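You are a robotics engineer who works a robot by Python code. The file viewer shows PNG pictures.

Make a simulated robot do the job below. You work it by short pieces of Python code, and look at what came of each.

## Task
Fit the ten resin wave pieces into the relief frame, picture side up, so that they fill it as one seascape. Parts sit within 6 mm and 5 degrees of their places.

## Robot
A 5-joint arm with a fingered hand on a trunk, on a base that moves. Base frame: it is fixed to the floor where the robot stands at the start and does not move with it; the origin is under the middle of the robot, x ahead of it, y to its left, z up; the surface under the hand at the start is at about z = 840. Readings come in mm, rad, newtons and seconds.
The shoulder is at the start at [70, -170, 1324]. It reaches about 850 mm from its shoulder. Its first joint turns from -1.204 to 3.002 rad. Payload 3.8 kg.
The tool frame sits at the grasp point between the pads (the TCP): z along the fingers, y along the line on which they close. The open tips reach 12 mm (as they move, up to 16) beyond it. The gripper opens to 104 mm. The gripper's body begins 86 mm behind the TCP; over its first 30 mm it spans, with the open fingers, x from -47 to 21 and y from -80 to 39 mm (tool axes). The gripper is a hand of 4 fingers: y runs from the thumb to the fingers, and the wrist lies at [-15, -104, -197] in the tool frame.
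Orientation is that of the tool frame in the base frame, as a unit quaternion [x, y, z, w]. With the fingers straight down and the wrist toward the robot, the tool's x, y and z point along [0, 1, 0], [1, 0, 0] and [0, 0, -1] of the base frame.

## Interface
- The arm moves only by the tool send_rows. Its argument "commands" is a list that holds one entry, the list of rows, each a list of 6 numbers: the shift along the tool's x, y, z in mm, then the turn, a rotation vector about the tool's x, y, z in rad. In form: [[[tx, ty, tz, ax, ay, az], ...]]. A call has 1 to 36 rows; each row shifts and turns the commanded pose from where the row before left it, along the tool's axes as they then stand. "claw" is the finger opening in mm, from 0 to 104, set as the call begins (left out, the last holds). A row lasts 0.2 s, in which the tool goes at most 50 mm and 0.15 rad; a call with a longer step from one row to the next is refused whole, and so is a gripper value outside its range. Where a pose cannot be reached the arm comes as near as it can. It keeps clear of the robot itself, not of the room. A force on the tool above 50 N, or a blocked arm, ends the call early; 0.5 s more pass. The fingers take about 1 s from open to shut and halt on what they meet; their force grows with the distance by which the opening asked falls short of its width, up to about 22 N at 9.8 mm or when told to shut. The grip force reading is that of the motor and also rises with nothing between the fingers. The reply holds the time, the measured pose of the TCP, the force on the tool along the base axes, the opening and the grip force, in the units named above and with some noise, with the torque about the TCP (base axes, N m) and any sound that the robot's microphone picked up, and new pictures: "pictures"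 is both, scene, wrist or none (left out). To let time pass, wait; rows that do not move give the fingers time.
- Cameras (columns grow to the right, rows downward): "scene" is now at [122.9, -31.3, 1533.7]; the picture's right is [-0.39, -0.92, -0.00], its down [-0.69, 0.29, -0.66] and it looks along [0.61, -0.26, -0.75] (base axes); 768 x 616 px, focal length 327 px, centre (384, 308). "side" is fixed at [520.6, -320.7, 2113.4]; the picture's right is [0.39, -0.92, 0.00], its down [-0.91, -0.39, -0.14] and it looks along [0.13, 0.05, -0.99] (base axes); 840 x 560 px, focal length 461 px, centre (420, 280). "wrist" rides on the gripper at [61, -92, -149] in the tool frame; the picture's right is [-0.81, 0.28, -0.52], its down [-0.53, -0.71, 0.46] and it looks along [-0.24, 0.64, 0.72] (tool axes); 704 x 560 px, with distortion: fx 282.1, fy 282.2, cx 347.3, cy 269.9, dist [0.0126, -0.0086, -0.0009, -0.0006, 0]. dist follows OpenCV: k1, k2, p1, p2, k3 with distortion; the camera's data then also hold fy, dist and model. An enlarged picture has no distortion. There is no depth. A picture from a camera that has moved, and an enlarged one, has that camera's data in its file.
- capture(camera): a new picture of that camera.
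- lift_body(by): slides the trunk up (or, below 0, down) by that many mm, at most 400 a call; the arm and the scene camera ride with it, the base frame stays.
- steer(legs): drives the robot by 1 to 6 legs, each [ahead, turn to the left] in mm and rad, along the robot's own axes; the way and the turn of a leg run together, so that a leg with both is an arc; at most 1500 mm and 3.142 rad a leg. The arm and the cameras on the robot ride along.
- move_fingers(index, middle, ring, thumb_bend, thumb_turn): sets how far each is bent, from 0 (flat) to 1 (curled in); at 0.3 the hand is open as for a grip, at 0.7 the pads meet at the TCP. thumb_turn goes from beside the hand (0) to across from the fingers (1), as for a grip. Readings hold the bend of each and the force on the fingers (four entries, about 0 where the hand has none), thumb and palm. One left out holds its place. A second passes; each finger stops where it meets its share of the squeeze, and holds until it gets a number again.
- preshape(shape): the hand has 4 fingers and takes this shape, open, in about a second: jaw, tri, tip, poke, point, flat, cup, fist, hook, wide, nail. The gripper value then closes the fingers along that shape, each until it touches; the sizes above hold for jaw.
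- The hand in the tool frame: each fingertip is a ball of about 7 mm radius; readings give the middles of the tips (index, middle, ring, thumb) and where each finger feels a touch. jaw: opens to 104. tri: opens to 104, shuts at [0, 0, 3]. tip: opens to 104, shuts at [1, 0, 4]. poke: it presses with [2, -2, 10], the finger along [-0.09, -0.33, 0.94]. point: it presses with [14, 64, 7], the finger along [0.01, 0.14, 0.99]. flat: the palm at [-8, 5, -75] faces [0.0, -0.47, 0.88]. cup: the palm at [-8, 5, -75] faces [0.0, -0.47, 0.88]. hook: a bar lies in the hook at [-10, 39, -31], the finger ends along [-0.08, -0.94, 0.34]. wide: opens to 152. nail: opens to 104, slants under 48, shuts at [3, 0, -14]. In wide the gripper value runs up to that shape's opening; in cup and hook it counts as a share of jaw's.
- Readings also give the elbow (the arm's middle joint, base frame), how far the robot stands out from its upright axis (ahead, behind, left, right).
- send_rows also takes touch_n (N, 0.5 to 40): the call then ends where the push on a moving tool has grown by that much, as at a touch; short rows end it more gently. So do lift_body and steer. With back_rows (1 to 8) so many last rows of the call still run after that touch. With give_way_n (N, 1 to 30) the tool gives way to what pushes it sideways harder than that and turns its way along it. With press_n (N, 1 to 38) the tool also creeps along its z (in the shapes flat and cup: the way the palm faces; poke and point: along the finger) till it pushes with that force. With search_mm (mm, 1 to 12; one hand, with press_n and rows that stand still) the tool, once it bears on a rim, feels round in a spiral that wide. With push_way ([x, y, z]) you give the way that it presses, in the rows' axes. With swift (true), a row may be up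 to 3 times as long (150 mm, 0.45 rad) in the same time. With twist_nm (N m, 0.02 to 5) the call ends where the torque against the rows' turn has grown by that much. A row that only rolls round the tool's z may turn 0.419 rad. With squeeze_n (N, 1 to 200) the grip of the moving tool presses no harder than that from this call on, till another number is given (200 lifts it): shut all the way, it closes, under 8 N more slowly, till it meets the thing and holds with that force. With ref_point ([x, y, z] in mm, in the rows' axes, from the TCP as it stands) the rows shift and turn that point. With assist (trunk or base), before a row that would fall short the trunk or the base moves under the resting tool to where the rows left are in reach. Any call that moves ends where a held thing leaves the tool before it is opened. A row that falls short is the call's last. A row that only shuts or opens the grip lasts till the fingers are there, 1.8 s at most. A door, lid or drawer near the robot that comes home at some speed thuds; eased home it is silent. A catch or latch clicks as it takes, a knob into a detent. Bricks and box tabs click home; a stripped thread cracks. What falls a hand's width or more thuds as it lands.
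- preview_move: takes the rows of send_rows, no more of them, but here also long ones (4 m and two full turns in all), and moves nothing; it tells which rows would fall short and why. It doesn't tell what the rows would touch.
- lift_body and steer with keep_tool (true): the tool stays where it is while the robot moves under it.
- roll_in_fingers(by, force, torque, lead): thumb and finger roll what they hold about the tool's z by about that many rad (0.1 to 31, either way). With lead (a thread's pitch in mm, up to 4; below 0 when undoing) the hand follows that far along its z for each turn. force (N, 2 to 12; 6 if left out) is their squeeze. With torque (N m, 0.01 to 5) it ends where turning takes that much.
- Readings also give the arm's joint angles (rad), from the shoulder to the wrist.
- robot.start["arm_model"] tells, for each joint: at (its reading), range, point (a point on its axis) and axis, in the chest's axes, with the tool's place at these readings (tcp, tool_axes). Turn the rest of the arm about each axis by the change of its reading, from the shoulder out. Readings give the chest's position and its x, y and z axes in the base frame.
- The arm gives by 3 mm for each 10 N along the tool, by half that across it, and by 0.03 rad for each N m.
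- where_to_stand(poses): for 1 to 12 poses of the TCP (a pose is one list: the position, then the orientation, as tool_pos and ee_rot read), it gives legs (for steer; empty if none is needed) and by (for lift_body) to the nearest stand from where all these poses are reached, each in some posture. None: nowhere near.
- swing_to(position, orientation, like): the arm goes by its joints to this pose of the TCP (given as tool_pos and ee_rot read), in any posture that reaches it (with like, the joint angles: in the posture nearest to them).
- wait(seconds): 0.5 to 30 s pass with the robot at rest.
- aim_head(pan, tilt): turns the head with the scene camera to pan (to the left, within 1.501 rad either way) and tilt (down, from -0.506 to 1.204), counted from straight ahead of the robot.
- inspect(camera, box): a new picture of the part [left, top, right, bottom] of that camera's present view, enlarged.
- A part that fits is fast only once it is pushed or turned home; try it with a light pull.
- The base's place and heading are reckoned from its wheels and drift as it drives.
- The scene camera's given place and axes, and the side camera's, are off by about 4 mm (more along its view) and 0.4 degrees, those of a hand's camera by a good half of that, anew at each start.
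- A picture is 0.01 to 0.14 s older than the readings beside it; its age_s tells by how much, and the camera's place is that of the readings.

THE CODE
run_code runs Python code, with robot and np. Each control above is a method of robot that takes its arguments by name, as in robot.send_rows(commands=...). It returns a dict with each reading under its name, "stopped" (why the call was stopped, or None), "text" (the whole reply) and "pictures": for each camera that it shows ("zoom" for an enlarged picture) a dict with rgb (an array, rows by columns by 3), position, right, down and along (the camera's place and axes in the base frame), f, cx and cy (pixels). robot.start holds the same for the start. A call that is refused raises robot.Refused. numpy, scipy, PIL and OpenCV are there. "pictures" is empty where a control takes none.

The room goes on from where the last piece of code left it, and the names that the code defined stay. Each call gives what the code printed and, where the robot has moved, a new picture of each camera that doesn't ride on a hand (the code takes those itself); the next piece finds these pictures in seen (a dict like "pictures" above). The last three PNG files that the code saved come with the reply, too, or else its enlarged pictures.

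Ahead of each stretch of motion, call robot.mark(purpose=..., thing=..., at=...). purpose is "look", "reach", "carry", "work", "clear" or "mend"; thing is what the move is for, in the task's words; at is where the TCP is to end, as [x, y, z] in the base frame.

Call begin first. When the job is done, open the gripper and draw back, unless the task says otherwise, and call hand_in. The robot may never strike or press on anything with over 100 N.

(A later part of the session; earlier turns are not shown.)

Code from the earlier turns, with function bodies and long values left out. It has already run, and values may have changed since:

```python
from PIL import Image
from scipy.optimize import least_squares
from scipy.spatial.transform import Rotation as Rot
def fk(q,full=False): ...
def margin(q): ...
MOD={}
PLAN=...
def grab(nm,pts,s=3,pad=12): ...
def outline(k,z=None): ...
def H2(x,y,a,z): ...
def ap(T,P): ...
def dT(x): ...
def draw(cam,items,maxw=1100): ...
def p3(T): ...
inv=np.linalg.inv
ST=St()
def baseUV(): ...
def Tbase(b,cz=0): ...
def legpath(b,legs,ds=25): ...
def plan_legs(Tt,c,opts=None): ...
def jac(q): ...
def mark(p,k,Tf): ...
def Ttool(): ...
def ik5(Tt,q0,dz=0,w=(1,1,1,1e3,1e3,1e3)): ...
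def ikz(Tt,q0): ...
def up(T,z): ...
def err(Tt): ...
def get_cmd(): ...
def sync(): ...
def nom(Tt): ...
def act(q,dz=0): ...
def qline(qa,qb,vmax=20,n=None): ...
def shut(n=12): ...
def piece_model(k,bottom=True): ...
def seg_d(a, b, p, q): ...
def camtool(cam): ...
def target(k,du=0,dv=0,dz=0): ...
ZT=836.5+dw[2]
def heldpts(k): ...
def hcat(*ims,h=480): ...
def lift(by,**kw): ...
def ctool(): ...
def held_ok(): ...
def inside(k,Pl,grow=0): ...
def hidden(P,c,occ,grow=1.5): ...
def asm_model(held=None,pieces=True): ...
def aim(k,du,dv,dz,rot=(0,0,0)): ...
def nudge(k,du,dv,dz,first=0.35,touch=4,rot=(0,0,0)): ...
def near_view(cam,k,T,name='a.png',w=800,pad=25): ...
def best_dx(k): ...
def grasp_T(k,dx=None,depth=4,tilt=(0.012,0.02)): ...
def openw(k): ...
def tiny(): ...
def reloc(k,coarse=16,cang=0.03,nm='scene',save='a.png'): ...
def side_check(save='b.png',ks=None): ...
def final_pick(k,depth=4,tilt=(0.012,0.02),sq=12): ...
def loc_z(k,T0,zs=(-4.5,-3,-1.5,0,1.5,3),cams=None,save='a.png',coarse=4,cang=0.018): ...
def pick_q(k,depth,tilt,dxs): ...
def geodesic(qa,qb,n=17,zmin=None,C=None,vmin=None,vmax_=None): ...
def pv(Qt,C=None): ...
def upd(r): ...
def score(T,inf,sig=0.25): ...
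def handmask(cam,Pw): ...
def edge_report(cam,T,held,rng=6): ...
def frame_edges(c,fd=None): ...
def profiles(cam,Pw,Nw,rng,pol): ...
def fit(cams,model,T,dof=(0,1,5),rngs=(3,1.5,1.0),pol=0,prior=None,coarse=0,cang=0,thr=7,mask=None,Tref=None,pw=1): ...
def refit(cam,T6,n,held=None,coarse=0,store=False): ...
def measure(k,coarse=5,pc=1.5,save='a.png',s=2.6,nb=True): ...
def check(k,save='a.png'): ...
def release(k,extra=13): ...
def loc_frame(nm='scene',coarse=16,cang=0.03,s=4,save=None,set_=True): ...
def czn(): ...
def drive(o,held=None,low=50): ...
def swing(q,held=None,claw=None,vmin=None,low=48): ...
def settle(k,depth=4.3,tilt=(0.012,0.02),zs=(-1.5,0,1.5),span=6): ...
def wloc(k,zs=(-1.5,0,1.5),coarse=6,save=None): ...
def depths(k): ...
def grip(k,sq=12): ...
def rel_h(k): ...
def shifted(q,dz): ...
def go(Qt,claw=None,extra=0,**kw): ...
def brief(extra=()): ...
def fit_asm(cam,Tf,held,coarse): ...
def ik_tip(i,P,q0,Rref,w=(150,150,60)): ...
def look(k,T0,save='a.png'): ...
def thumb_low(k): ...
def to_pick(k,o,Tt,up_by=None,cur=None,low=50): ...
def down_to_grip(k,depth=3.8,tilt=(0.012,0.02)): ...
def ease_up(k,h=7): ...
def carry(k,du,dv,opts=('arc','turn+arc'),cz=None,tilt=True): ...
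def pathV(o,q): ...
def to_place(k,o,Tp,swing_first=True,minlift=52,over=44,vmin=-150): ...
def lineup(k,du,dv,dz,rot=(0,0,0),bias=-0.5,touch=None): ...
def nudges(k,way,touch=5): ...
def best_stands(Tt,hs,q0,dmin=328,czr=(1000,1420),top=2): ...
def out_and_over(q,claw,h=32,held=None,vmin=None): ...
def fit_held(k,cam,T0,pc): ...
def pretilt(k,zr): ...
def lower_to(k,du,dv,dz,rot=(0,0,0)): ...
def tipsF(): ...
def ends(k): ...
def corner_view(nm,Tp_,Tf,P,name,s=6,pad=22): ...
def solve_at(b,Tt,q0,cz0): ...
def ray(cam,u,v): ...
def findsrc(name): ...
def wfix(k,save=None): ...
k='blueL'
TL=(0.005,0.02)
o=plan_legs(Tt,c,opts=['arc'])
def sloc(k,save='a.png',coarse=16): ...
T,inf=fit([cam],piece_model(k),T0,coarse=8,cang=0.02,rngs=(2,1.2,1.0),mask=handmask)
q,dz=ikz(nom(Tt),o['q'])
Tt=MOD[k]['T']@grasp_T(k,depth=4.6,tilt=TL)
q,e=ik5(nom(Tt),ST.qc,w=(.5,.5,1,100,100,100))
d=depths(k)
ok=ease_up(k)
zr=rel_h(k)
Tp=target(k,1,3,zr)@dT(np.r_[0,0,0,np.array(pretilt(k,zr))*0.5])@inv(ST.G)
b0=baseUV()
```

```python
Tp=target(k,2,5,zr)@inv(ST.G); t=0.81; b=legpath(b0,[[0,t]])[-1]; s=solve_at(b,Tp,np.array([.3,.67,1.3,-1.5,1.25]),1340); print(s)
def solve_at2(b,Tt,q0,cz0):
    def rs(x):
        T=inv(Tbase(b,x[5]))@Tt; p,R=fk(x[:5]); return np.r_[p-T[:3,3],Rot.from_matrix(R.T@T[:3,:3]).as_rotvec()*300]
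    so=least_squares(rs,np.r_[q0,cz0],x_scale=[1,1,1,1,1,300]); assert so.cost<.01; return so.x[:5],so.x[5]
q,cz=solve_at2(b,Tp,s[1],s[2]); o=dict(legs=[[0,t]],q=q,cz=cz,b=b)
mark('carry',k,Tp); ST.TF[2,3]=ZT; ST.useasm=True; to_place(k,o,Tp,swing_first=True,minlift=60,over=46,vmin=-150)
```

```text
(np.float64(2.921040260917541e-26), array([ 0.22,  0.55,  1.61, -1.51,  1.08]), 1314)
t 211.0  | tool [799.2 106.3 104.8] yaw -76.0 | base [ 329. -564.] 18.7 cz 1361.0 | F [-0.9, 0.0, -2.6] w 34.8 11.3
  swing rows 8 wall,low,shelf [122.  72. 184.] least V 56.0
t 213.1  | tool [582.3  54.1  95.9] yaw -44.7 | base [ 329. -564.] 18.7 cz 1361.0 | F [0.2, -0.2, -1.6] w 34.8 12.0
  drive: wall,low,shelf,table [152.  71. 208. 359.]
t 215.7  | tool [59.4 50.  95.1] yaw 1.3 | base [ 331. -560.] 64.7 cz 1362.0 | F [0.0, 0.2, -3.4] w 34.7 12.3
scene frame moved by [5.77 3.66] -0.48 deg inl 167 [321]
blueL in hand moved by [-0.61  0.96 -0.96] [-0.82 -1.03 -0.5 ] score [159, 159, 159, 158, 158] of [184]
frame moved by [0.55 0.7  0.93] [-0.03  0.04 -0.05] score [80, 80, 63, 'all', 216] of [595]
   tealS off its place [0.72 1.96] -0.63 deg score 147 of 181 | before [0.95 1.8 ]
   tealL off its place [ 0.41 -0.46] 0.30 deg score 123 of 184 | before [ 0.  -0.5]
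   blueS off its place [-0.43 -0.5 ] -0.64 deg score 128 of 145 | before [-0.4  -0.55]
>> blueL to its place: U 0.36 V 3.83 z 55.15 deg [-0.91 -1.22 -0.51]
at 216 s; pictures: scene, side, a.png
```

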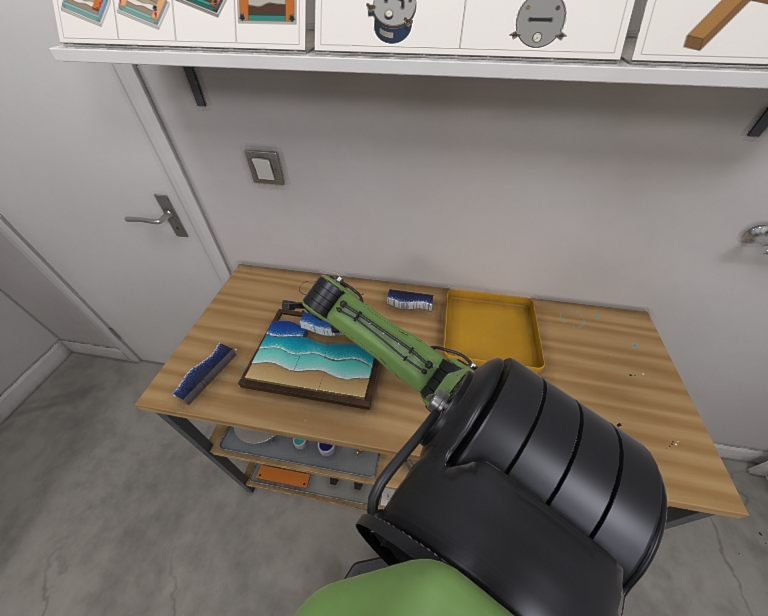

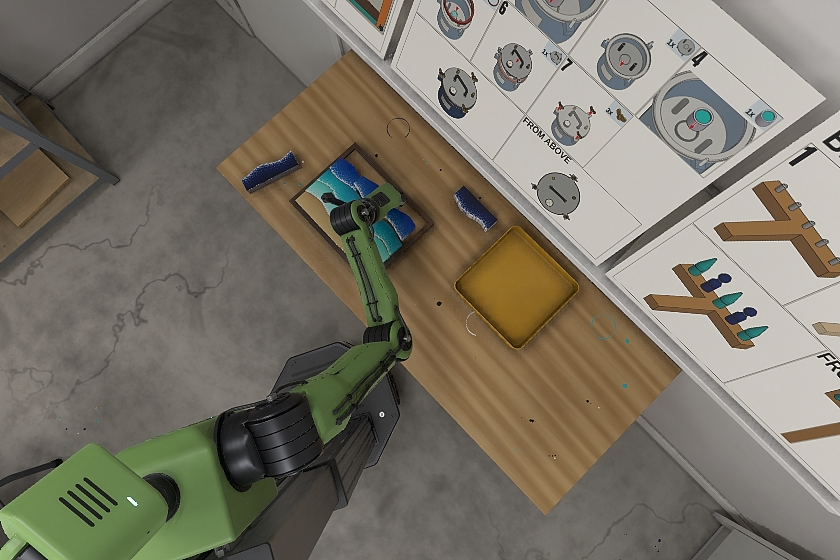

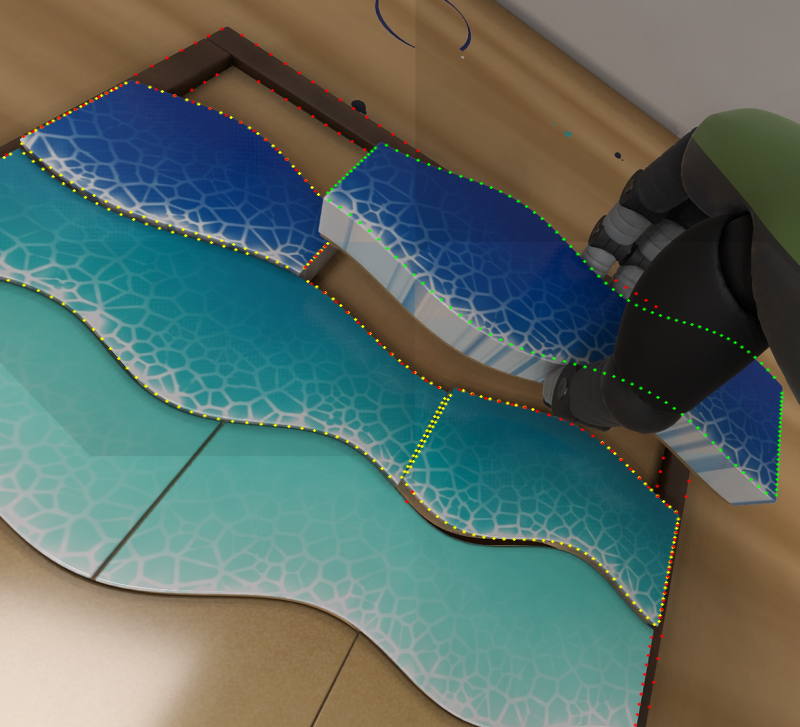

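```python
lower_to(k,2.0,5.5,14.0); measure(k); print(tipsF(),rel_h(k)); ends(k)
```

```text
exact: height after arm 48.1 trunk -34.1 [ 0.19  0.55  1.62 -1.46  1.1 ]
t 216.7  | tool [54.7 47.2 89.1] yaw 2.3 | base [ 330. -561.] 65.2 cz 1362.0 | F [-0.4, 0.3, -2.7] w 34.7 11.9
t 217.8  | tool [55.  47.1 53.1] yaw 2.3 | base [ 330. -561.] 65.2 cz 1327.0 | F [-1.2, -0.2, -2.6] w 34.7 12.5
blueL in hand moved by [ 0.31 -1.1   0.9 ] [0.66 0.89 0.41] score [174, 174, 161] of [183]
frame moved by [0.5  0.15 0.31] [-0.03  0.03 -0.06] score [113, 113, 113, 'all', 229] of [609]
   tealS off its place [0.69 1.99] -0.64 deg score 143 of 170 | before [0.95 1.8 ]
   tealL off its place [ 0.58 -0.55] 0.33 deg score 127 of 169 | before [ 0.  -0.5]
   blueS off its place [-0.38 -0.5 ] -0.58 deg score 111 of 130 | before [-0.4  -0.55]
>> blueL to its place: U 2.00 V 3.93 z 14.72 deg [0.43 0.93 0.39]
[[47.3 71.7 34.4]
 [64.7 68.9 35. ]
 [80.2 71.3 37.1]
 [56.1 19.8 36.2]] 11.134498301780786
  bottom corners [[-47.4, 31.2, 16.2], [-47.6, 62.9, 16.5], [151.7, 21.1, 12.9], [151.3, 69.8, 13.3]]
at 218 s; pictures: scene, side, a.png
```

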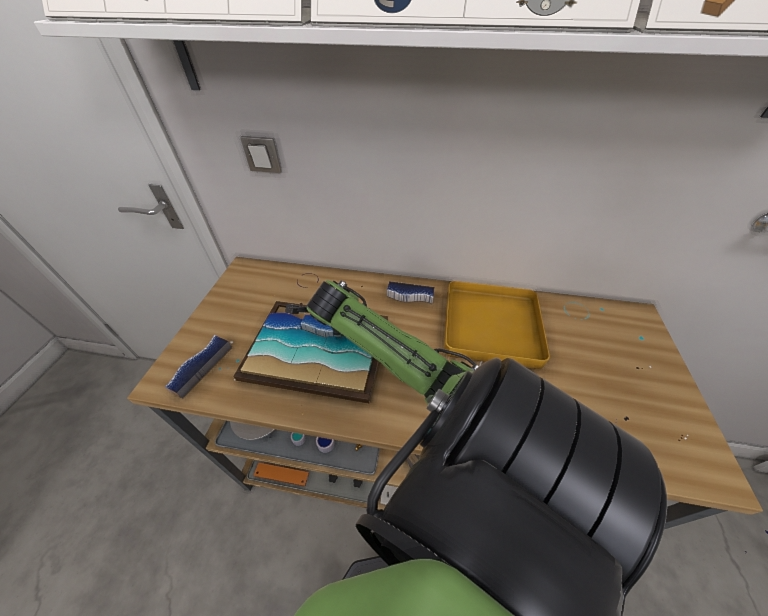

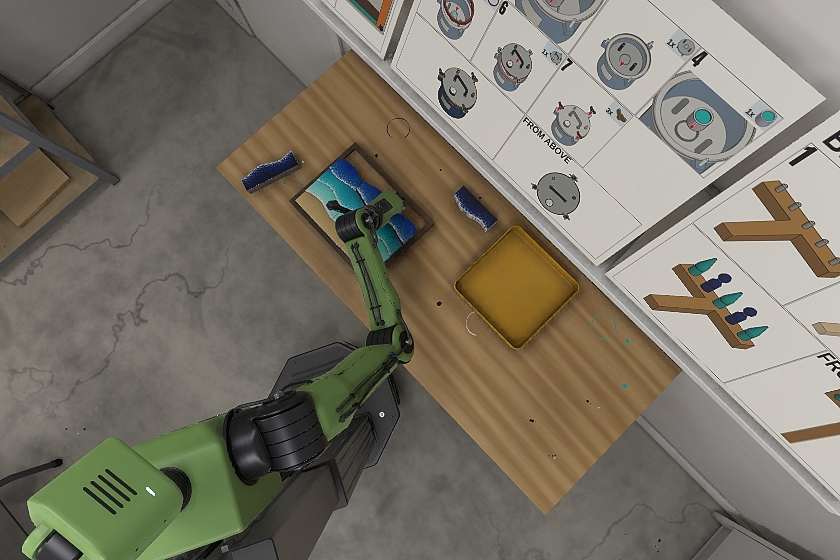

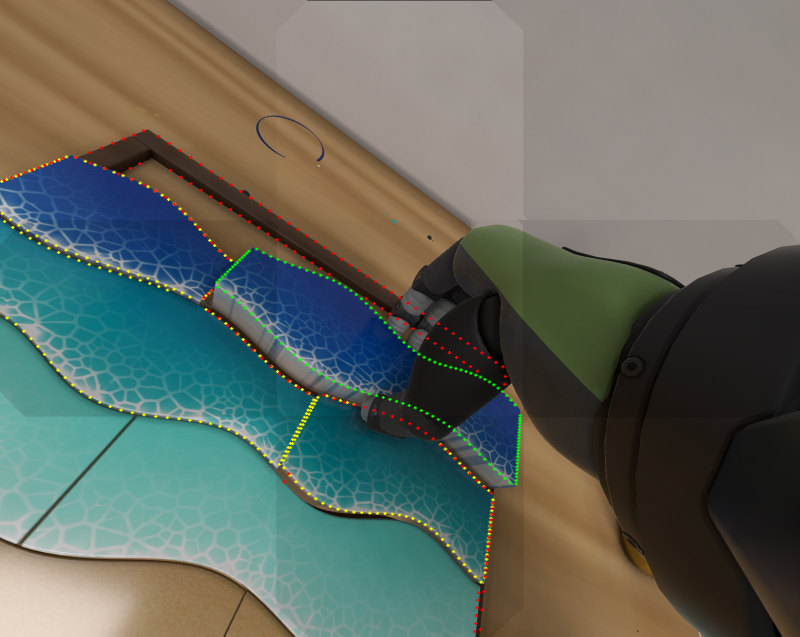

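```python
nudges(k,[(-0.9,2.2,13.0,(0,0.02,0)),(-0.8,-0.7,12.0,(0,0.055,0))],touch=5); ST.useasm=False; measure(k); print(tipsF(),rel_h(k)); ends(k)
```

```text
left over [0. 0. 0.] [-0.1  0.   0. ]
  left over [-0.3 -0.2 -0.2] [ 0.7 -0.1 -0.1]
t 219.1  | tool [50.  41.6 50.9] yaw 2.2 | base [ 330. -561.] 65.3 cz 1327.0 | F [-1.2, -2.9, -0.7] w 34.7 12.0
   [6.8, 3.6, 1.6, 0.1, 11.1, 0.0]
blueL in hand moved by [ 0.88  0.2  -0.12] [-0.05 -1.6   0.17] score [172, 171, 125] of [180]
frame moved by [-0.87 -0.84  0.79] [0.   0.   0.26] score [119, 119, 119] of [248]
   tealS off its place [0.63 2.37] 0.08 deg score 88 of 137 | before [0.95 1.8 ]
   tealL off its place [ 0.51 -0.56] 0.34 deg score 118 of 144 | before [ 0.  -0.5]
   blueS off its place [-1.01 -0.58] -0.24 deg score 116 of 133 | before [-0.4  -0.55]
>> blueL to its place: U -1.36 V -0.51 z 11.88 deg [0.6  1.4  0.11]
[[44.  67.  32. ]
 [61.3 64.1 32. ]
 [78.2 67.5 33.8]
 [52.  16.9 32.2]] 12.275234898363815
  bottom corners [[-50.8, 27.2, 14.2], [-50.9, 58.9, 14.5], [148.2, 16.1, 9.2], [148.1, 64.9, 9.7]]
at 219 s; pictures: scene, side, a.png
```

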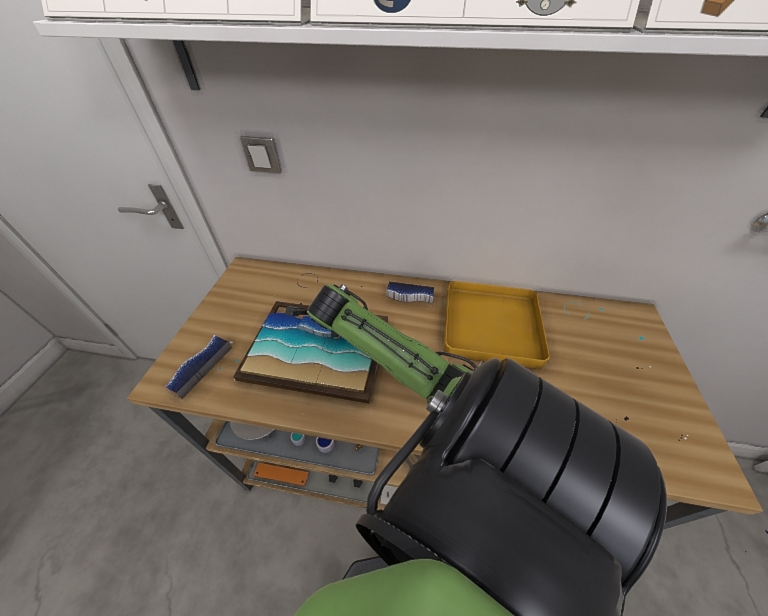

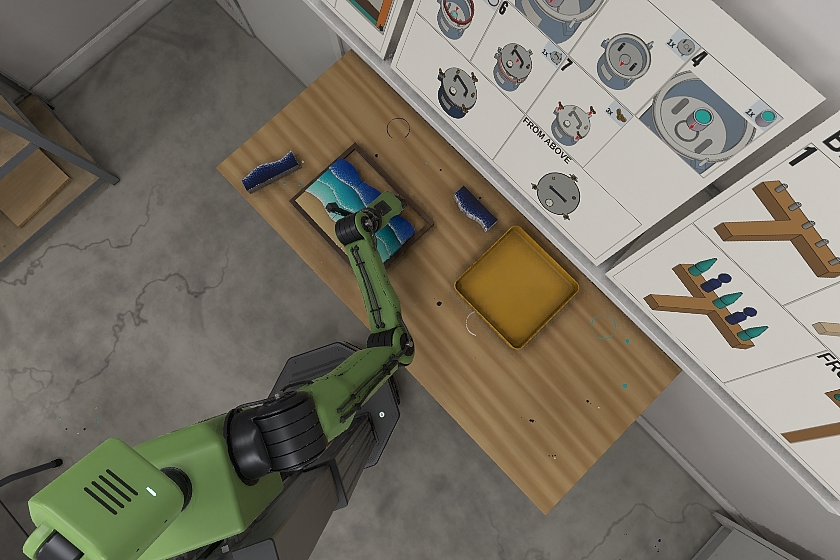

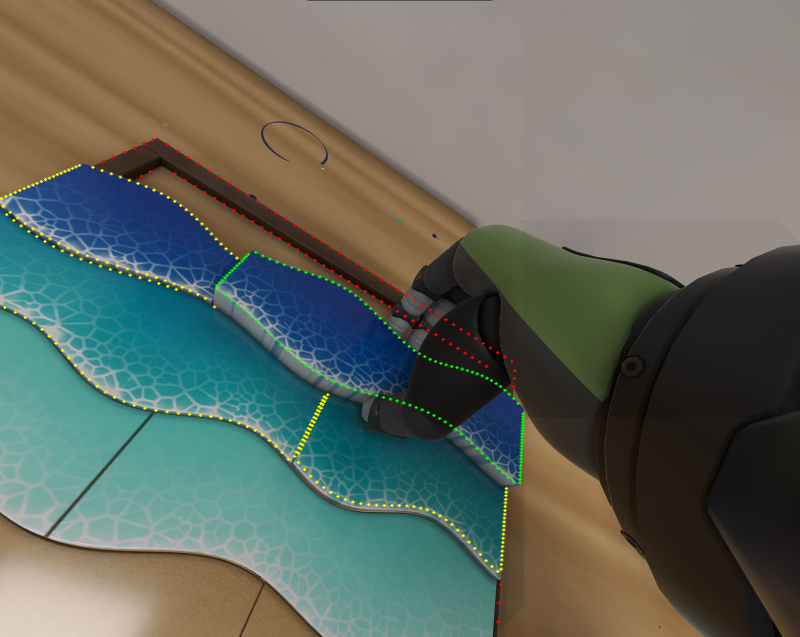

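```python
MOD['tealS']['T']=target('tealS',0.7,0.0)@H2(0,0,np.radians(0.1),0); MOD['blueS']['T']=target('blueS',-1.0,-0.55)@H2(0,0,np.radians(-0.25),0)
release(k)
```

```text
t 220.6  | tool [50.2 41.6 49.6] yaw 1.8 | base [ 329. -561.] 65.0 cz 1327.0 | F [0.9, -1.7, 3.4] w 44.1 0.1
    finger forces [0.1, 0.1, 0.0, 0.1, 4.0, 0.1]
frame moved by [ 0.51  0.19 -0.5 ] [118, 118, 118] [247]
>> blueL flat off its place [-1.16 -0.31 -0.  ] [-0. -0. -0.] score 169 [202]
>> blueL free off its place [-1.25 -0.63  0.48] [-0.05  0.16  0.07] score 189 [202]
at 221 s; pictures: scene, side, a.png
```

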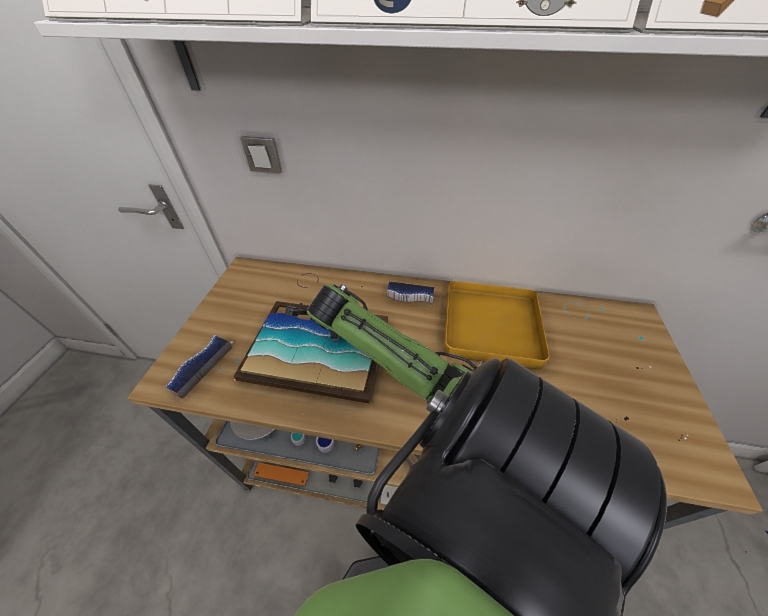

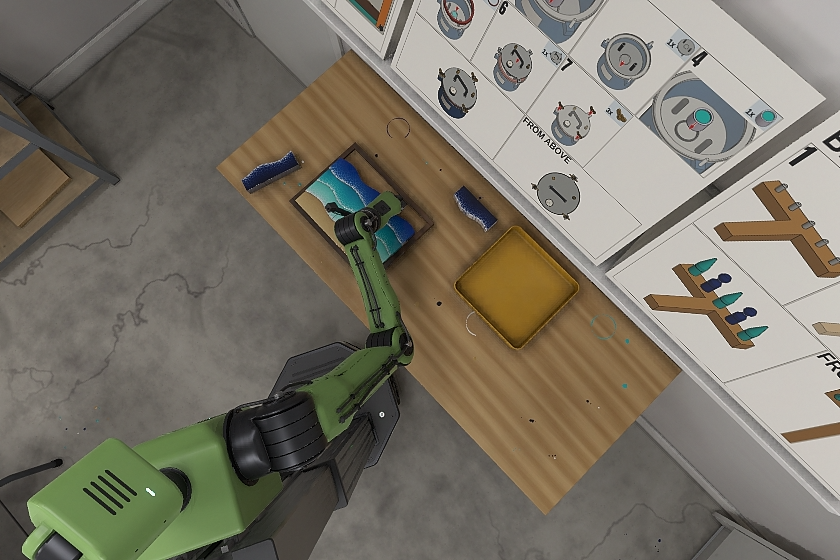

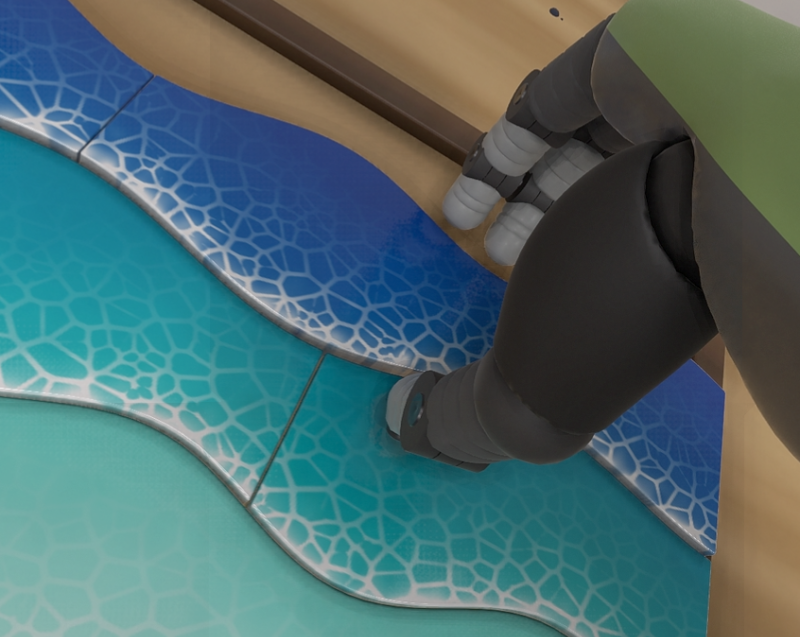

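```python
cur=k; k='navyS'; m=MOD[k]; print(p3(m['T']),m['xs'][[0,-1]],m['side'],openw(k),m['cen'])
for x in range(-15,36,5): print(x, np.interp(x,m['xs'],m['lo']).round(1), np.interp(x,m['xs'],m['hi']).round(1), np.degrees(np.arctan((np.interp(x+1,m['xs'],m['lo'])-np.interp(x-1,m['xs'],m['lo']))/2)).round(0))
b0=baseUV(); TL=(0.005,0.02); G=grasp_T(k,depth=4.4,tilt=TL); Tt=m['T']@G; Tp=target(k,-1,2,11.5)@dT(np.r_[0,0,0,0,0.03,0])@G
for a,t in [(0,0),(0,-.1),(0,.1),(-40,0),(-40,-.1),(-60,-.15),(-80,0),(-80,-.1),(-100,-.1),(-100,0),(-120,0)]:
    b=legpath(b0,[[a,t]])[-1]; s=solve_at(b,Tt,np.array([.5,.67,.9,-1.2,1.15]),1330); s2=solve_at(b,Tp,np.array([.25,.6,1.4,-1.4,1.15]),1340); print((a,t),b.round(2),'pick',round(s[0],1),s[1:],round(margin(s[1]),2),'| place',round(s2[0],1),s2[1:],round(margin(s2[1]),2))
tiny()
```

```text
[211.29 237.26  -0.01] [-66.61  69.89] 1 68.0 [79.61 88.53]
-15 -28.0 21.5 1.0
-10 -27.7 21.5 6.0
-5 -26.9 21.5 11.0
0 -25.7 21.5 15.0
5 -24.3 21.5 18.0
10 -22.6 21.5 19.0
15 -20.9 21.5 18.0
20 -19.3 21.5 17.0
25 -17.9 21.5 14.0
30 -16.8 21.5 11.0
35 -15.9 21.5 8.0
(0, 0) [ 328.53 -561.39    1.13] pick 0.0 (array([ 1.28,  0.84, -0.59, -0.18,  0.4 ]), 1318) -0.62 | place 0.0 (array([ 0.2 ,  0.56,  1.33, -1.2 ,  1.13]), 1395) 0.81
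(0, -0.1) [ 328.53 -561.39    1.03] pick 0.0 (array([ 1.15,  0.69, -0.4 , -0.25,  0.49]), 1350) -0.43 | place 0.0 (array([ 0.33,  0.52,  1.55, -1.49,  0.98]), 1296) 0.52
(0, 0.1) [ 328.53 -561.39    1.23] pick 0.0 (array([ 1.37,  0.99, -0.69, -0.15,  0.32]), 1295) -0.72 | place 0.0 (array([ 0.13,  0.59,  1.12, -0.99,  1.25]), 1458) 0.99
(-40, 0) [ 364.78 -578.29    1.13] pick 0.0 (array([ 1.18,  0.78, -0.37, -0.33,  0.49]), 1317) -0.4 | place 0.0 (array([ 0.34,  0.55,  1.32, -1.31,  1.06]), 1344) 0.7
(-40, -0.1) [ 363.88 -580.07    1.03] pick 0.0 (array([ 1.05,  0.65, -0.13, -0.45,  0.56]), 1338) -0.16 | place 0.4 (array([ 0.67,  0.53,  1.59, -1.82,  0.81]), 1140) 0.19
(-60, -0.15) [ 380.81 -590.72    0.98] pick 0.0 (array([ 0.97,  0.59,  0.18, -0.67,  0.59]), 1315) 0.15 | place 188.5 (array([ 0.73,  0.46,  1.48, -1.74,  0.76]), 1147) 0.27
(-80, 0) [ 401.03 -595.2     1.13] pick 0.0 (array([ 1.12,  0.74, -0.13, -0.52,  0.55]), 1297) -0.16 | place 0.0 (array([ 0.53,  0.56,  1.34, -1.5 ,  0.95]), 1254) 0.51
(-80, -0.1) [ 399.22 -598.76    1.03] pick 0.0 (array([ 1.02,  0.64,  0.15, -0.69,  0.58]), 1292) 0.12 | place 132.7 (array([ 0.74,  0.49,  1.41, -1.7 ,  0.79]), 1152) 0.31
(-100, -0.1) [ 416.9  -608.11    1.03] pick 0.0 (array([ 1.03,  0.64,  0.3 , -0.85,  0.57]), 1247) 0.27 | place 286.4 (array([ 0.78,  0.48,  1.32, -1.63,  0.78]), 1159) 0.38
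(-100, 0) [ 419.16 -603.65    1.13] pick 0.0 (array([ 1.1 ,  0.73,  0.  , -0.64,  0.57]), 1275) -0.03 | place 3.5 (array([ 0.73,  0.58,  1.37, -1.69,  0.85]), 1156) 0.32
(-120, 0) [ 437.28 -612.1     1.13] pick 0.0 (array([ 1.09,  0.73,  0.15, -0.79,  0.57]), 1240) 0.12 | place 64.1 (array([ 0.77,  0.56,  1.28, -1.62,  0.83]), 1162) 0.39
at 221 s; pictures: a.png
```

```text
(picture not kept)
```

```python
res=[]
for h in range(40,76,5):
    for U in range(260,520,20):
        for V in (-533,-548,-563):
            b=np.array([U,V,np.radians(h)]); s=solve_at(b,Tt,np.array([.55,.62,1.0,-1.25,1.0]),1300)
            if s[0]>.01 or margin(s[1])<.25 or s[1][2]<.45: continue
            s2=solve_at(b,Tp,np.array([.25,.6,1.4,-1.4,1.15]),1340)
            res.append((min(margin(s[1]),margin(s2[1])) if s2[0]<.01 else -1,h,U,V,s[1:],round(s2[0],1),s2[1:]))
res.sort(key=lambda t:-t[0])
for r_ in res[:10]: print(r_)
print(len(res)); 
for r_ in sorted(res,key=lambda t:t[5])[:8]: print(r_)
o=plan_legs(Tt,PLAN[(k,'pick')]); tiny()
```

```text
(-1, 40, 280, -533, (array([ 0.65,  0.39,  0.69, -0.8 ,  0.56]), 1377), np.float64(836.6), (array([ 0.69,  0.25,  1.81, -1.93,  0.58]), 1120))
(-1, 40, 280, -548, (array([ 0.73,  0.39,  0.56, -0.75,  0.53]), 1369), np.float64(732.9), (array([ 0.71,  0.25,  1.75, -1.89,  0.58]), 1123))
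(-1, 40, 300, -533, (array([ 0.64,  0.39,  0.91, -1.01,  0.57]), 1325), np.float64(1257.6), (array([ 0.71,  0.22,  1.76, -1.9 ,  0.58]), 1123))
(-1, 40, 300, -548, (array([ 0.7 ,  0.39,  0.8 , -0.97,  0.54]), 1320), np.float64(1124.5), (array([ 0.72,  0.23,  1.7 , -1.85,  0.58]), 1127))
(-1, 40, 300, -563, (array([ 0.78,  0.4 ,  0.7 , -0.94,  0.51]), 1309), np.float64(1009.0), (array([ 0.74,  0.23,  1.64, -1.81,  0.57]), 1131))
(-1, 40, 320, -533, (array([ 0.69,  0.39,  1.1 , -1.25,  0.55]), 1248), np.float64(1745.5), (array([ 0.72,  0.19,  1.7 , -1.86,  0.59]), 1128))
(-1, 40, 320, -548, (array([ 0.74,  0.39,  1.01, -1.22,  0.53]), 1242), np.float64(1582.2), (array([ 0.74,  0.2 ,  1.65, -1.82,  0.58]), 1132))
(-1, 40, 320, -563, (array([ 0.81,  0.4 ,  0.94, -1.2 ,  0.5 ]), 1227), np.float64(1438.9), (array([ 0.76,  0.21,  1.58, -1.77,  0.58]), 1136))
(-1, 45, 300, -533, (array([ 0.65,  0.43,  0.55, -0.7 ,  0.63]), 1402), np.float64(534.3), (array([ 0.67,  0.32,  1.81, -1.95,  0.65]), 1121))
(-1, 45, 320, -533, (array([ 0.62,  0.43,  0.77, -0.88,  0.64]), 1364), np.float64(885.6), (array([ 0.69,  0.29,  1.76, -1.91,  0.65]), 1125))
60
(-1, 60, 400, -533, (array([ 0.64,  0.56,  0.45, -0.68,  0.82]), 1403), np.float64(249.3), (array([ 0.66,  0.47,  1.69, -1.9 ,  0.84]), 1137))
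(-1, 55, 360, -533, (array([ 0.64,  0.52,  0.46, -0.66,  0.76]), 1411), np.float64(272.5), (array([ 0.65,  0.43,  1.76, -1.93,  0.78]), 1130))
(-1, 70, 500, -533, (array([ 0.7 ,  0.64,  0.46, -0.82,  0.9 ]), 1355), np.float64(401.1), (array([ 0.7 ,  0.54,  1.45, -1.77,  0.95]), 1159))
(-1, 60, 420, -548, (array([ 0.71,  0.57,  0.48, -0.78,  0.78]), 1364), np.float64(427.7), (array([ 0.7 ,  0.46,  1.58, -1.82,  0.83]), 1145))
(-1, 55, 380, -548, (array([ 0.7 ,  0.52,  0.5 , -0.75,  0.73]), 1373), np.float64(455.4), (array([ 0.69,  0.41,  1.65, -1.85,  0.77]), 1138))
(-1, 65, 460, -533, (array([ 0.66,  0.59,  0.54, -0.82,  0.87]), 1367), np.float64(455.5), (array([ 0.69,  0.49,  1.55, -1.82,  0.9 ]), 1150))
(-1, 50, 340, -548, (array([ 0.71,  0.48,  0.49, -0.71,  0.66]), 1382), np.float64(464.8), (array([ 0.69,  0.37,  1.71, -1.88,  0.71]), 1131))
(-1, 60, 420, -533, (array([ 0.63,  0.55,  0.6 , -0.82,  0.83]), 1376), np.float64(504.6), (array([ 0.68,  0.45,  1.63, -1.86,  0.84]), 1142))
arc cost 3.0 [[24.2, -0.4039]] [ 309. -547.] 41.9 cz 1331 [ 0.69  0.41  0.77 -0.94  0.57] dmin 342
arc+turn cost 7.8 [[-81.8, 1.4542], [0.0, -1.6425]] [ 400. -540.] 54.2 cz 1331 [ 0.65  0.51  0.77 -0.97  0.74] dmin 335
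turn+arc cost 8.3 [[0.0, 1.6425], [-86.3, -1.8309]] [ 400. -540.] 54.2 cz 1331 [ 0.65  0.51  0.77 -0.97  0.74] dmin 326
arc+arc cost 14.0 [[-876.2, -1.5144], [853.1, 1.326]] [ 400. -540.] 54.2 cz 1331 [ 0.65  0.51  0.77 -0.97  0.74] dmin 335
at 221 s; pictures: a.png
```

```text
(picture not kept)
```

```python
MOD['blueL']['T']=target('blueL',-1.2,-0.4)
o=plan_legs(Tt,PLAN[(k,'pick')],opts=['arc']); ST.TF[2,3]=ZT
to_pick(k,o,Tt,cur=cur); wfix(k,'a.png'); print(grasp_T(k,depth=4.4,tilt=TL)[:3,3]); err(Tt)
```

```text
arc cost 3.0 [[24.2, -0.4039]] [ 309. -547.] 41.9 cz 1331 [ 0.69  0.41  0.77 -0.94  0.57] dmin 342
t 221.8  | tool [ 52.   42.5 103.7] yaw 1.8 | base [ 329. -561.] 65.0 cz 1381.0 | F [-0.5, -0.1, -1.5] w 43.9 0.2
  drive: wall,low,shelf,table [137.  88. 202. 342.]
t 223.6  | tool [284.1 114.6 104.6] yaw -20.8 | base [ 306. -555.] 42.7 cz 1380.0 | F [0.2, 0.0, 0.2] w 43.9 0.1
scene frame moved by [-3.73 -0.12] -0.02 deg inl 274 [311]
   [ 0.74  0.42  0.68 -0.88  0.56] -47.868478967998115
  swing rows 9 wall,low,shelf [ 22.  59. 155.] least V 115.0
t 225.8  | tool [210.7 234.8  74.5] yaw -0.6 | base [ 310. -555.] 42.7 cz 1380.0 | F [0.5, -0.7, 0.0] w 70.7 0.0
   [(-2, 83), (-1, 91), (0, 103), (1, 120), (2, 129)] [155] [-0.28 -1.47 -0.  ]
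   depths [-38.52 -38.45 -42.11 -40.49] tool [-0.29 -0.95 72.5 ] table 841.8
[ 0.   -2.13 27.64]
   error to aim (U,V,z) [-0.28  1.18 44.87] deg [-0.05 -0.26 -0.03]
at 226 s; pictures: scene, side, a.png
```

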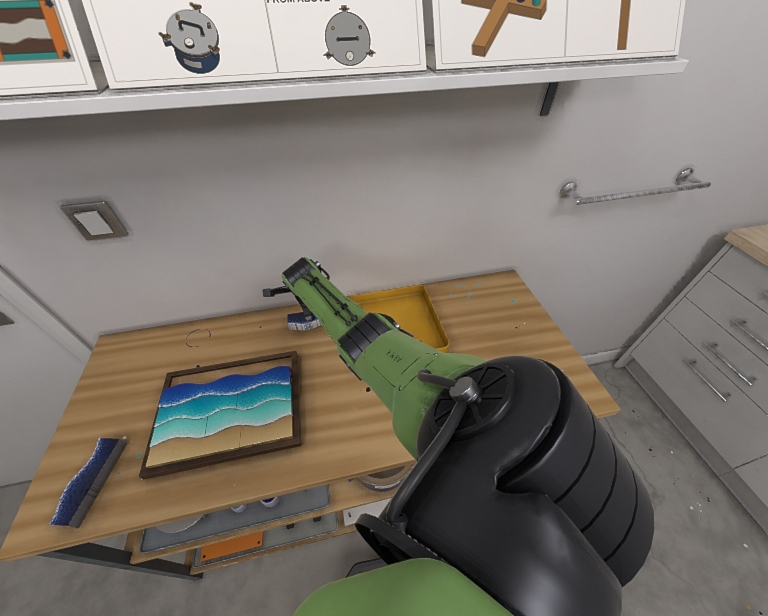

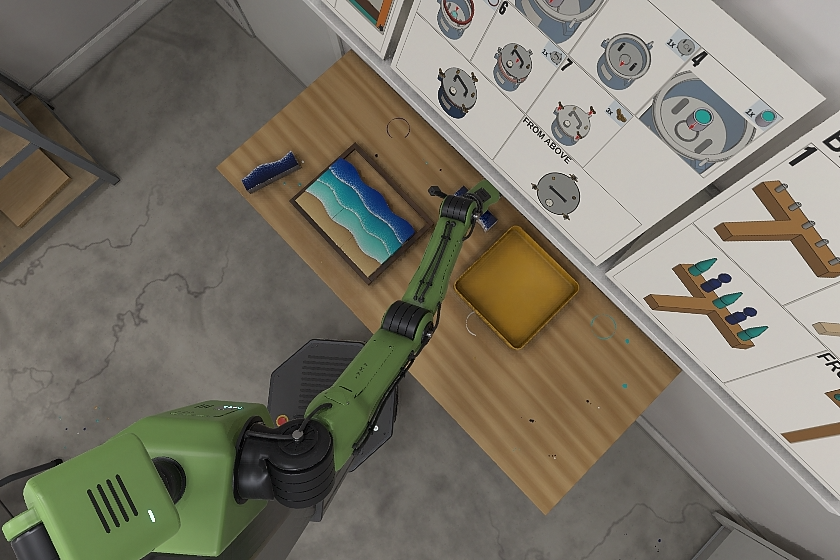

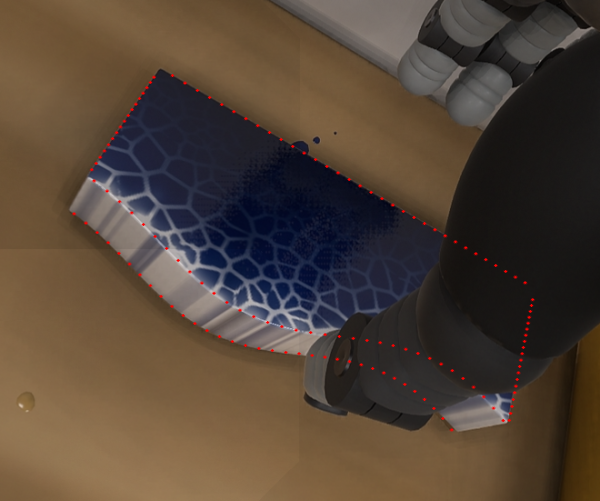

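```python
wfix(k); lift(depths(k)[3]-4.9); wfix(k,'a.png'); d=depths(k); assert 3.3<d[3]<6.5
grip(k); mark('carry',k,target(k,0,2,12)@inv(ST.G))
ok=ease_up(k); print(ok, ST.r['finger forces'], thumb_low(k), rel_h(k), ST.G)
zr=rel_h(k); Tp=target(k,-2,4,zr)@dT(np.r_[0,0,0,np.array(pretilt(k,zr))*0.6])@inv(ST.G)
b0=baseUV()
for a,t in [(0,.25),(0,.3),(0,.35),(0,.4),(-30,.35)]:
    b=legpath(b0,[[a,t]])[-1]; s=solve_at(b,Tp,np.array([.3,.6,1.4,-1.4,1.1]),1340); print((a,t),b.round(2),round(s[0],2),s[1:],round(margin(s[1]),2))
```

```text
[(-2, 104), (-1, 119), (0, 129), (1, 127), (2, 111)] [154] [ 0.02 -0.   -0.  ]
   depths [-38.52 -38.45 -42.11 -40.49] tool [-0.31 -0.94 72.5 ] table 841.8
t 226.9  | tool [211.3 237.9  28.9] yaw -0.5 | base [ 311. -554.] 42.7 cz 1335.0 | F [-1.3, 0.5, 1.0] w 70.7 0.1
   [(-2, 96), (-1, 112), (0, 136), (1, 121), (2, 99)] [162] [0.06 1.68 0.  ]
   depths [5.08 5.17 1.52 3.19] tool [-0.03 -1.   28.86] table 841.8
Traceback (most recent call last):
  File "code148", line 1, in <module>
    wfix(k); lift(depths(k)[3]-4.9); wfix(k,'a.png'); d=depths(k); assert 3.3<d[3]<6.5
                                                                          ^^^^^^^^^^^^
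AssertionError
at 227 s; pictures: scene, side, a.png
```

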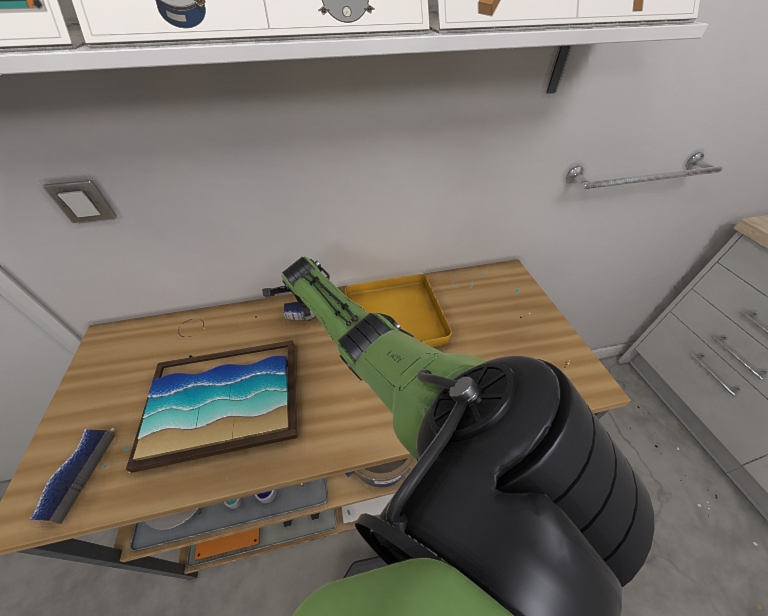

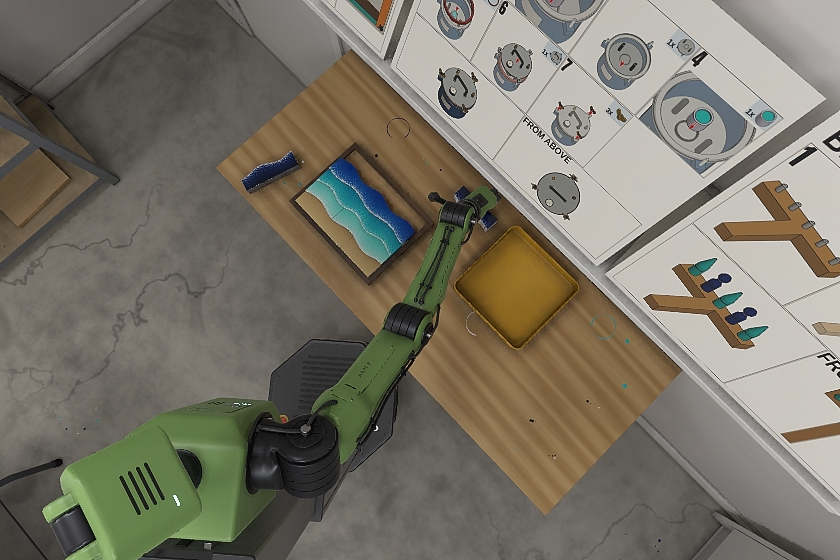

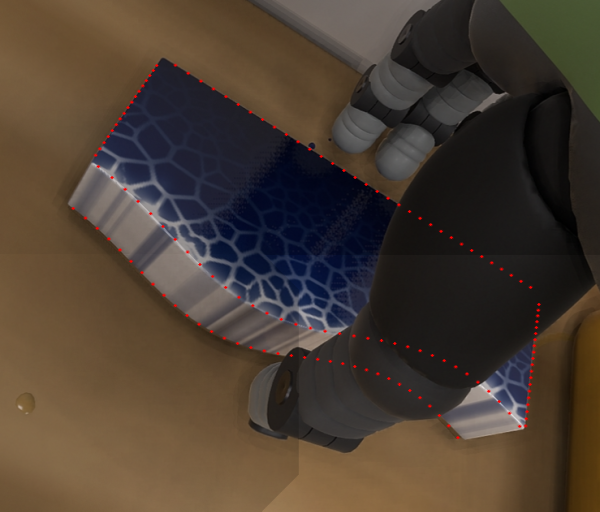

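```python
sync(); gap=Ttool()[2,3]-(inv(ST.TF)@ST.cmd)[2,3]; print('cmd lower by',gap, ST.Ep)
Tt=MOD[k]['T']@grasp_T(k,depth=4.5,tilt=TL); mark('reach',k,Tt)
q,e=ik5(nom(Tt),ST.qc,w=(.3,.3,1,100,100,100)); print(e[:3],np.degrees(e[3:]))
go(np.array([ST.qc,q,q,q,q]),claw=0,squeeze_n=12); print(ST.r['finger forces'],ST.r['fingertips'])
def after_grip(k):
    T0=ST.TF@MOD[k]['T']; cam=grab('wrist',ap(T0,np.vstack([outline(k),outline(k,0)])),s=3,pad=30)
    T,inf=fit([cam],piece_model(k),T0,coarse=6,cang=0.09,rngs=(1.0,),mask=handmask); d=p3(inv(T0)@T); print('  pushed by',d[:2],np.degrees(d[2]).round(1))
    T=fit_held(k,cam,T,1.2); ST.G=inv(ST.tool)@T
    print('  touch in piece',[None if t is None else ap(inv(ST.G),t).round(1).tolist() for t in ST.r['touch']],'h',MOD[k]['h'])
    Image.fromarray(draw(cam,[(ap(T,piece_model(k)(ap(inv(T),cam['position']))[0][::2]),(255,0,0))],600)).save('a.png')
after_grip(k); assert MOD[k]['h']-9-thumb_low(k)>3
mark('carry',k,target(k,0,2,12)@inv(ST.G))
ok=ease_up(k); print(ok, ST.r['finger forces'], thumb_low(k), rel_h(k), ST.G)
zr=rel_h(k); Tp=target(k,-2,4,zr)@dT(np.r_[0,0,0,np.array(pretilt(k,zr))*0.6])@inv(ST.G)
b0=baseUV()
for a,t in [(0,.25),(0,.3),(0,.35),(0,.4),(-30,.35)]:
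    b=legpath(b0,[[a,t]])[-1]; s=solve_at(b,Tp,np.array([.3,.6,1.4,-1.4,1.1]),1340); print((a,t),b.round(2),round(s[0],2),s[1:],round(margin(s[1]),2))
```

```text
cmd lower by 1.6117114746500647 [-0.3   0.28  1.61]
[-0.3   0.09 -0.01] [ 0.04 -0.08 -0.06]
t 228.2  | tool [211.8 233.6  26.8] yaw -0.5 | base [ 311. -555.] 42.7 cz 1335.0 | F [-0.1, -0.4, 0.3] w 46.5 0.0
[0.0, 0.1, 1.2, 0.1, 1.2, 0.0] [[6.0, 30.1, 3.5], [-10.8, 27.9, 4.6], [-28.7, 27.1, -0.2], [0.3, -33.0, 3.2]]
  pushed by [ 0.34 -4.36] -1.8
navyS in hand moved by [-0.04  0.19 -0.14] [-0.2   0.15  0.23] score [101, 101, 101] of [112]
  touch in piece [None, None, [26.8, 22.6, 27.5], [-0.6, -25.8, 24.1]] h 29.5
t 229.5  | tool [210.4 233.2  33.3] yaw -0.7 | base [ 311. -555.] 42.7 cz 1335.0 | F [-0.6, -0.1, -2.2] w 41.1 12.3
   [8.4, 2.4, 1.7, 0.1, 12.1, 0.0] [[6.6, 26.3, 3.5], [-10.9, 26.3, 3.2], [-27.2, 24.9, -0.4], [0.9, -31.4, 3.0]]
navyS in hand moved by [-0.55 -0.28  0.19] [ 0.19  0.13 -2.12] score [107, 106, 106, 106, 106] of [115]
True [8.4, 2.4, 1.7, 0.1, 12.1, 0.0] 14.937758451378063 12.162241548621937 [[-1.   -0.06  0.01  0.42]
 [-0.06  1.   -0.01 -0.64]
 [-0.01 -0.01 -1.   26.76]
 [ 0.    0.    0.    1.  ]]
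(0, 0.25) [ 310.59 -555.24    1.  ] 0.0 (array([ 0.27,  0.48,  1.47, -1.31,  0.92]), 1344) 0.7
(0, 0.3) [ 310.59 -555.24    1.05] 0.0 (array([ 0.22,  0.5 ,  1.37, -1.17,  0.99]), 1388) 0.84
(0, 0.35) [ 310.59 -555.24    1.1 ] 0.0 (array([ 0.18,  0.52,  1.27, -1.06,  1.06]), 1424) 0.92
(0, 0.4) [ 310.59 -555.24    1.15] 0.0 (array([ 0.14,  0.54,  1.17, -0.96,  1.12]), 1453) 0.94
(-30, 0.35) [ 334.34 -573.32    1.1 ] 0.0 (array([ 0.28,  0.51,  1.2 , -1.08,  1.01]), 1404) 0.91
at 229 s; pictures: scene, side, a.png
```

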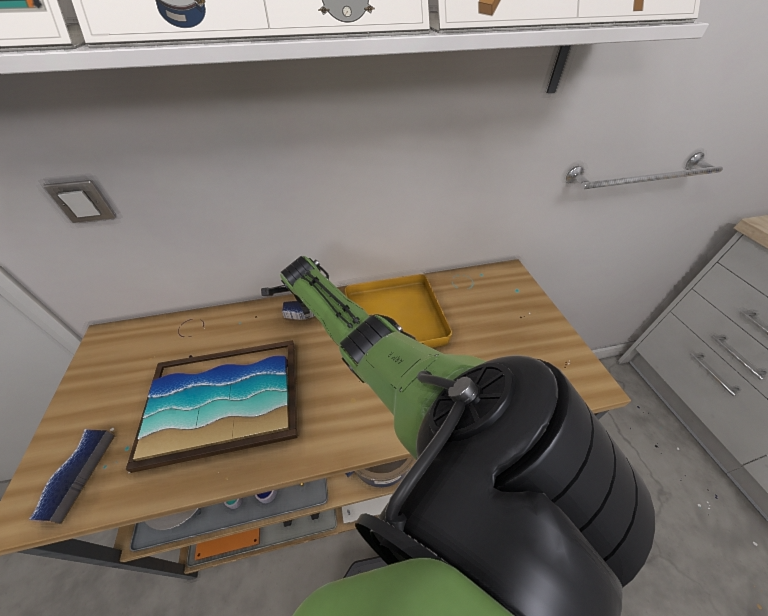

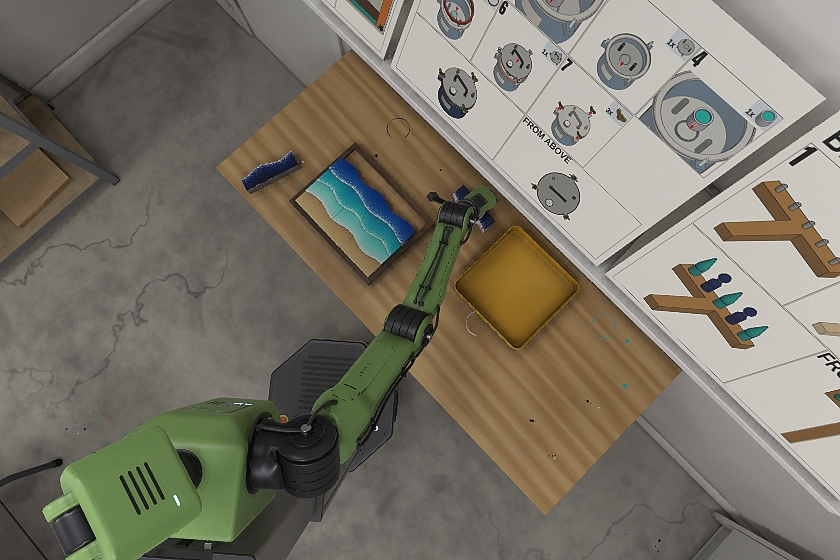

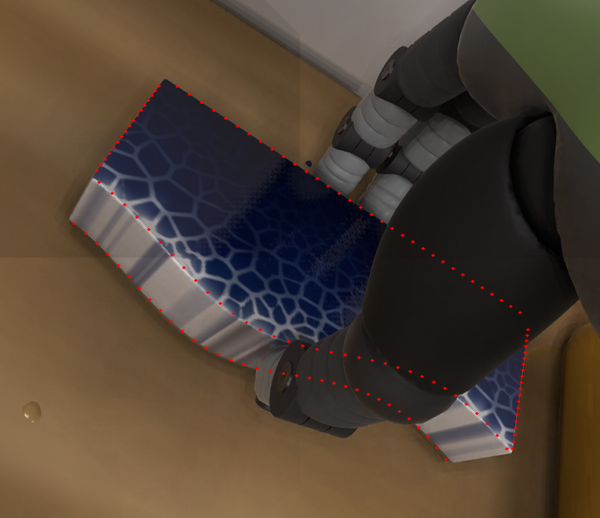

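```python
Tp=target(k,-2,2.5,zr)@dT(np.r_[0,0,0,0,0.04,0])@inv(ST.G); t=0.26; b=legpath(b0,[[0,t]])[-1]
q,cz=solve_at2(b,Tp,np.array([.3,.5,1.4,-1.3,.95]),1340); print(q,cz); o=dict(legs=[[0,t]],q=q,cz=cz,b=b)
mark('carry',k,Tp); ST.TF[2,3]=ZT; ST.useasm=True; to_place(k,o,Tp,swing_first=True,minlift=56,over=46,vmin=-150)
```

```text
[ 0.27  0.48  1.48 -1.32  0.93] 1343.7521497417476
t 230.7  | tool [210.4 233.9  91.3] yaw -0.6 | base [ 311. -555.] 42.7 cz 1391.0 | F [0.1, 0.0, -1.8] w 41.2 12.0
  swing rows 7 wall,low,shelf [ 25.  64. 148.] least V 130.0
t 233.1  | tool [253.  128.8  99. ] yaw -11.0 | base [ 311. -555.] 42.7 cz 1391.0 | F [0.5, 0.3, -1.6] w 40.8 12.0
  drive: wall,low,shelf,table [133.  70. 204. 350.]
t 234.6  | tool [ 80.   91.1 100.1] yaw 4.0 | base [ 310. -552.] 57.5 cz 1391.0 | F [0.0, 0.3, -1.9] w 40.7 12.0
scene frame moved by [ 1.75 -0.9 ] -0.03 deg inl 209 [323]
navyS in hand moved by [ 0.31  0.23 -0.45] [ 0.1  -0.2   0.52] score [106, 106, 105, 105, 83] of [115]
frame moved by [1.07 0.48 0.67] [-0.01  0.04  0.13] score [109, 87, 82, 'all', 210] of [650]
   blueS off its place [-0.45 -0.6 ] -0.01 deg score 74 of 92 | before [-1.   -0.55]
   blueL off its place [-0.99 -0.43] 0.05 deg score 196 of 250 | before [-1.2 -0.4]
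>> navyS to its place: U -3.81 V 2.41 z 58.00 deg [-0.14  2.23  0.65]
at 235 s; pictures: scene, side, a.png
```

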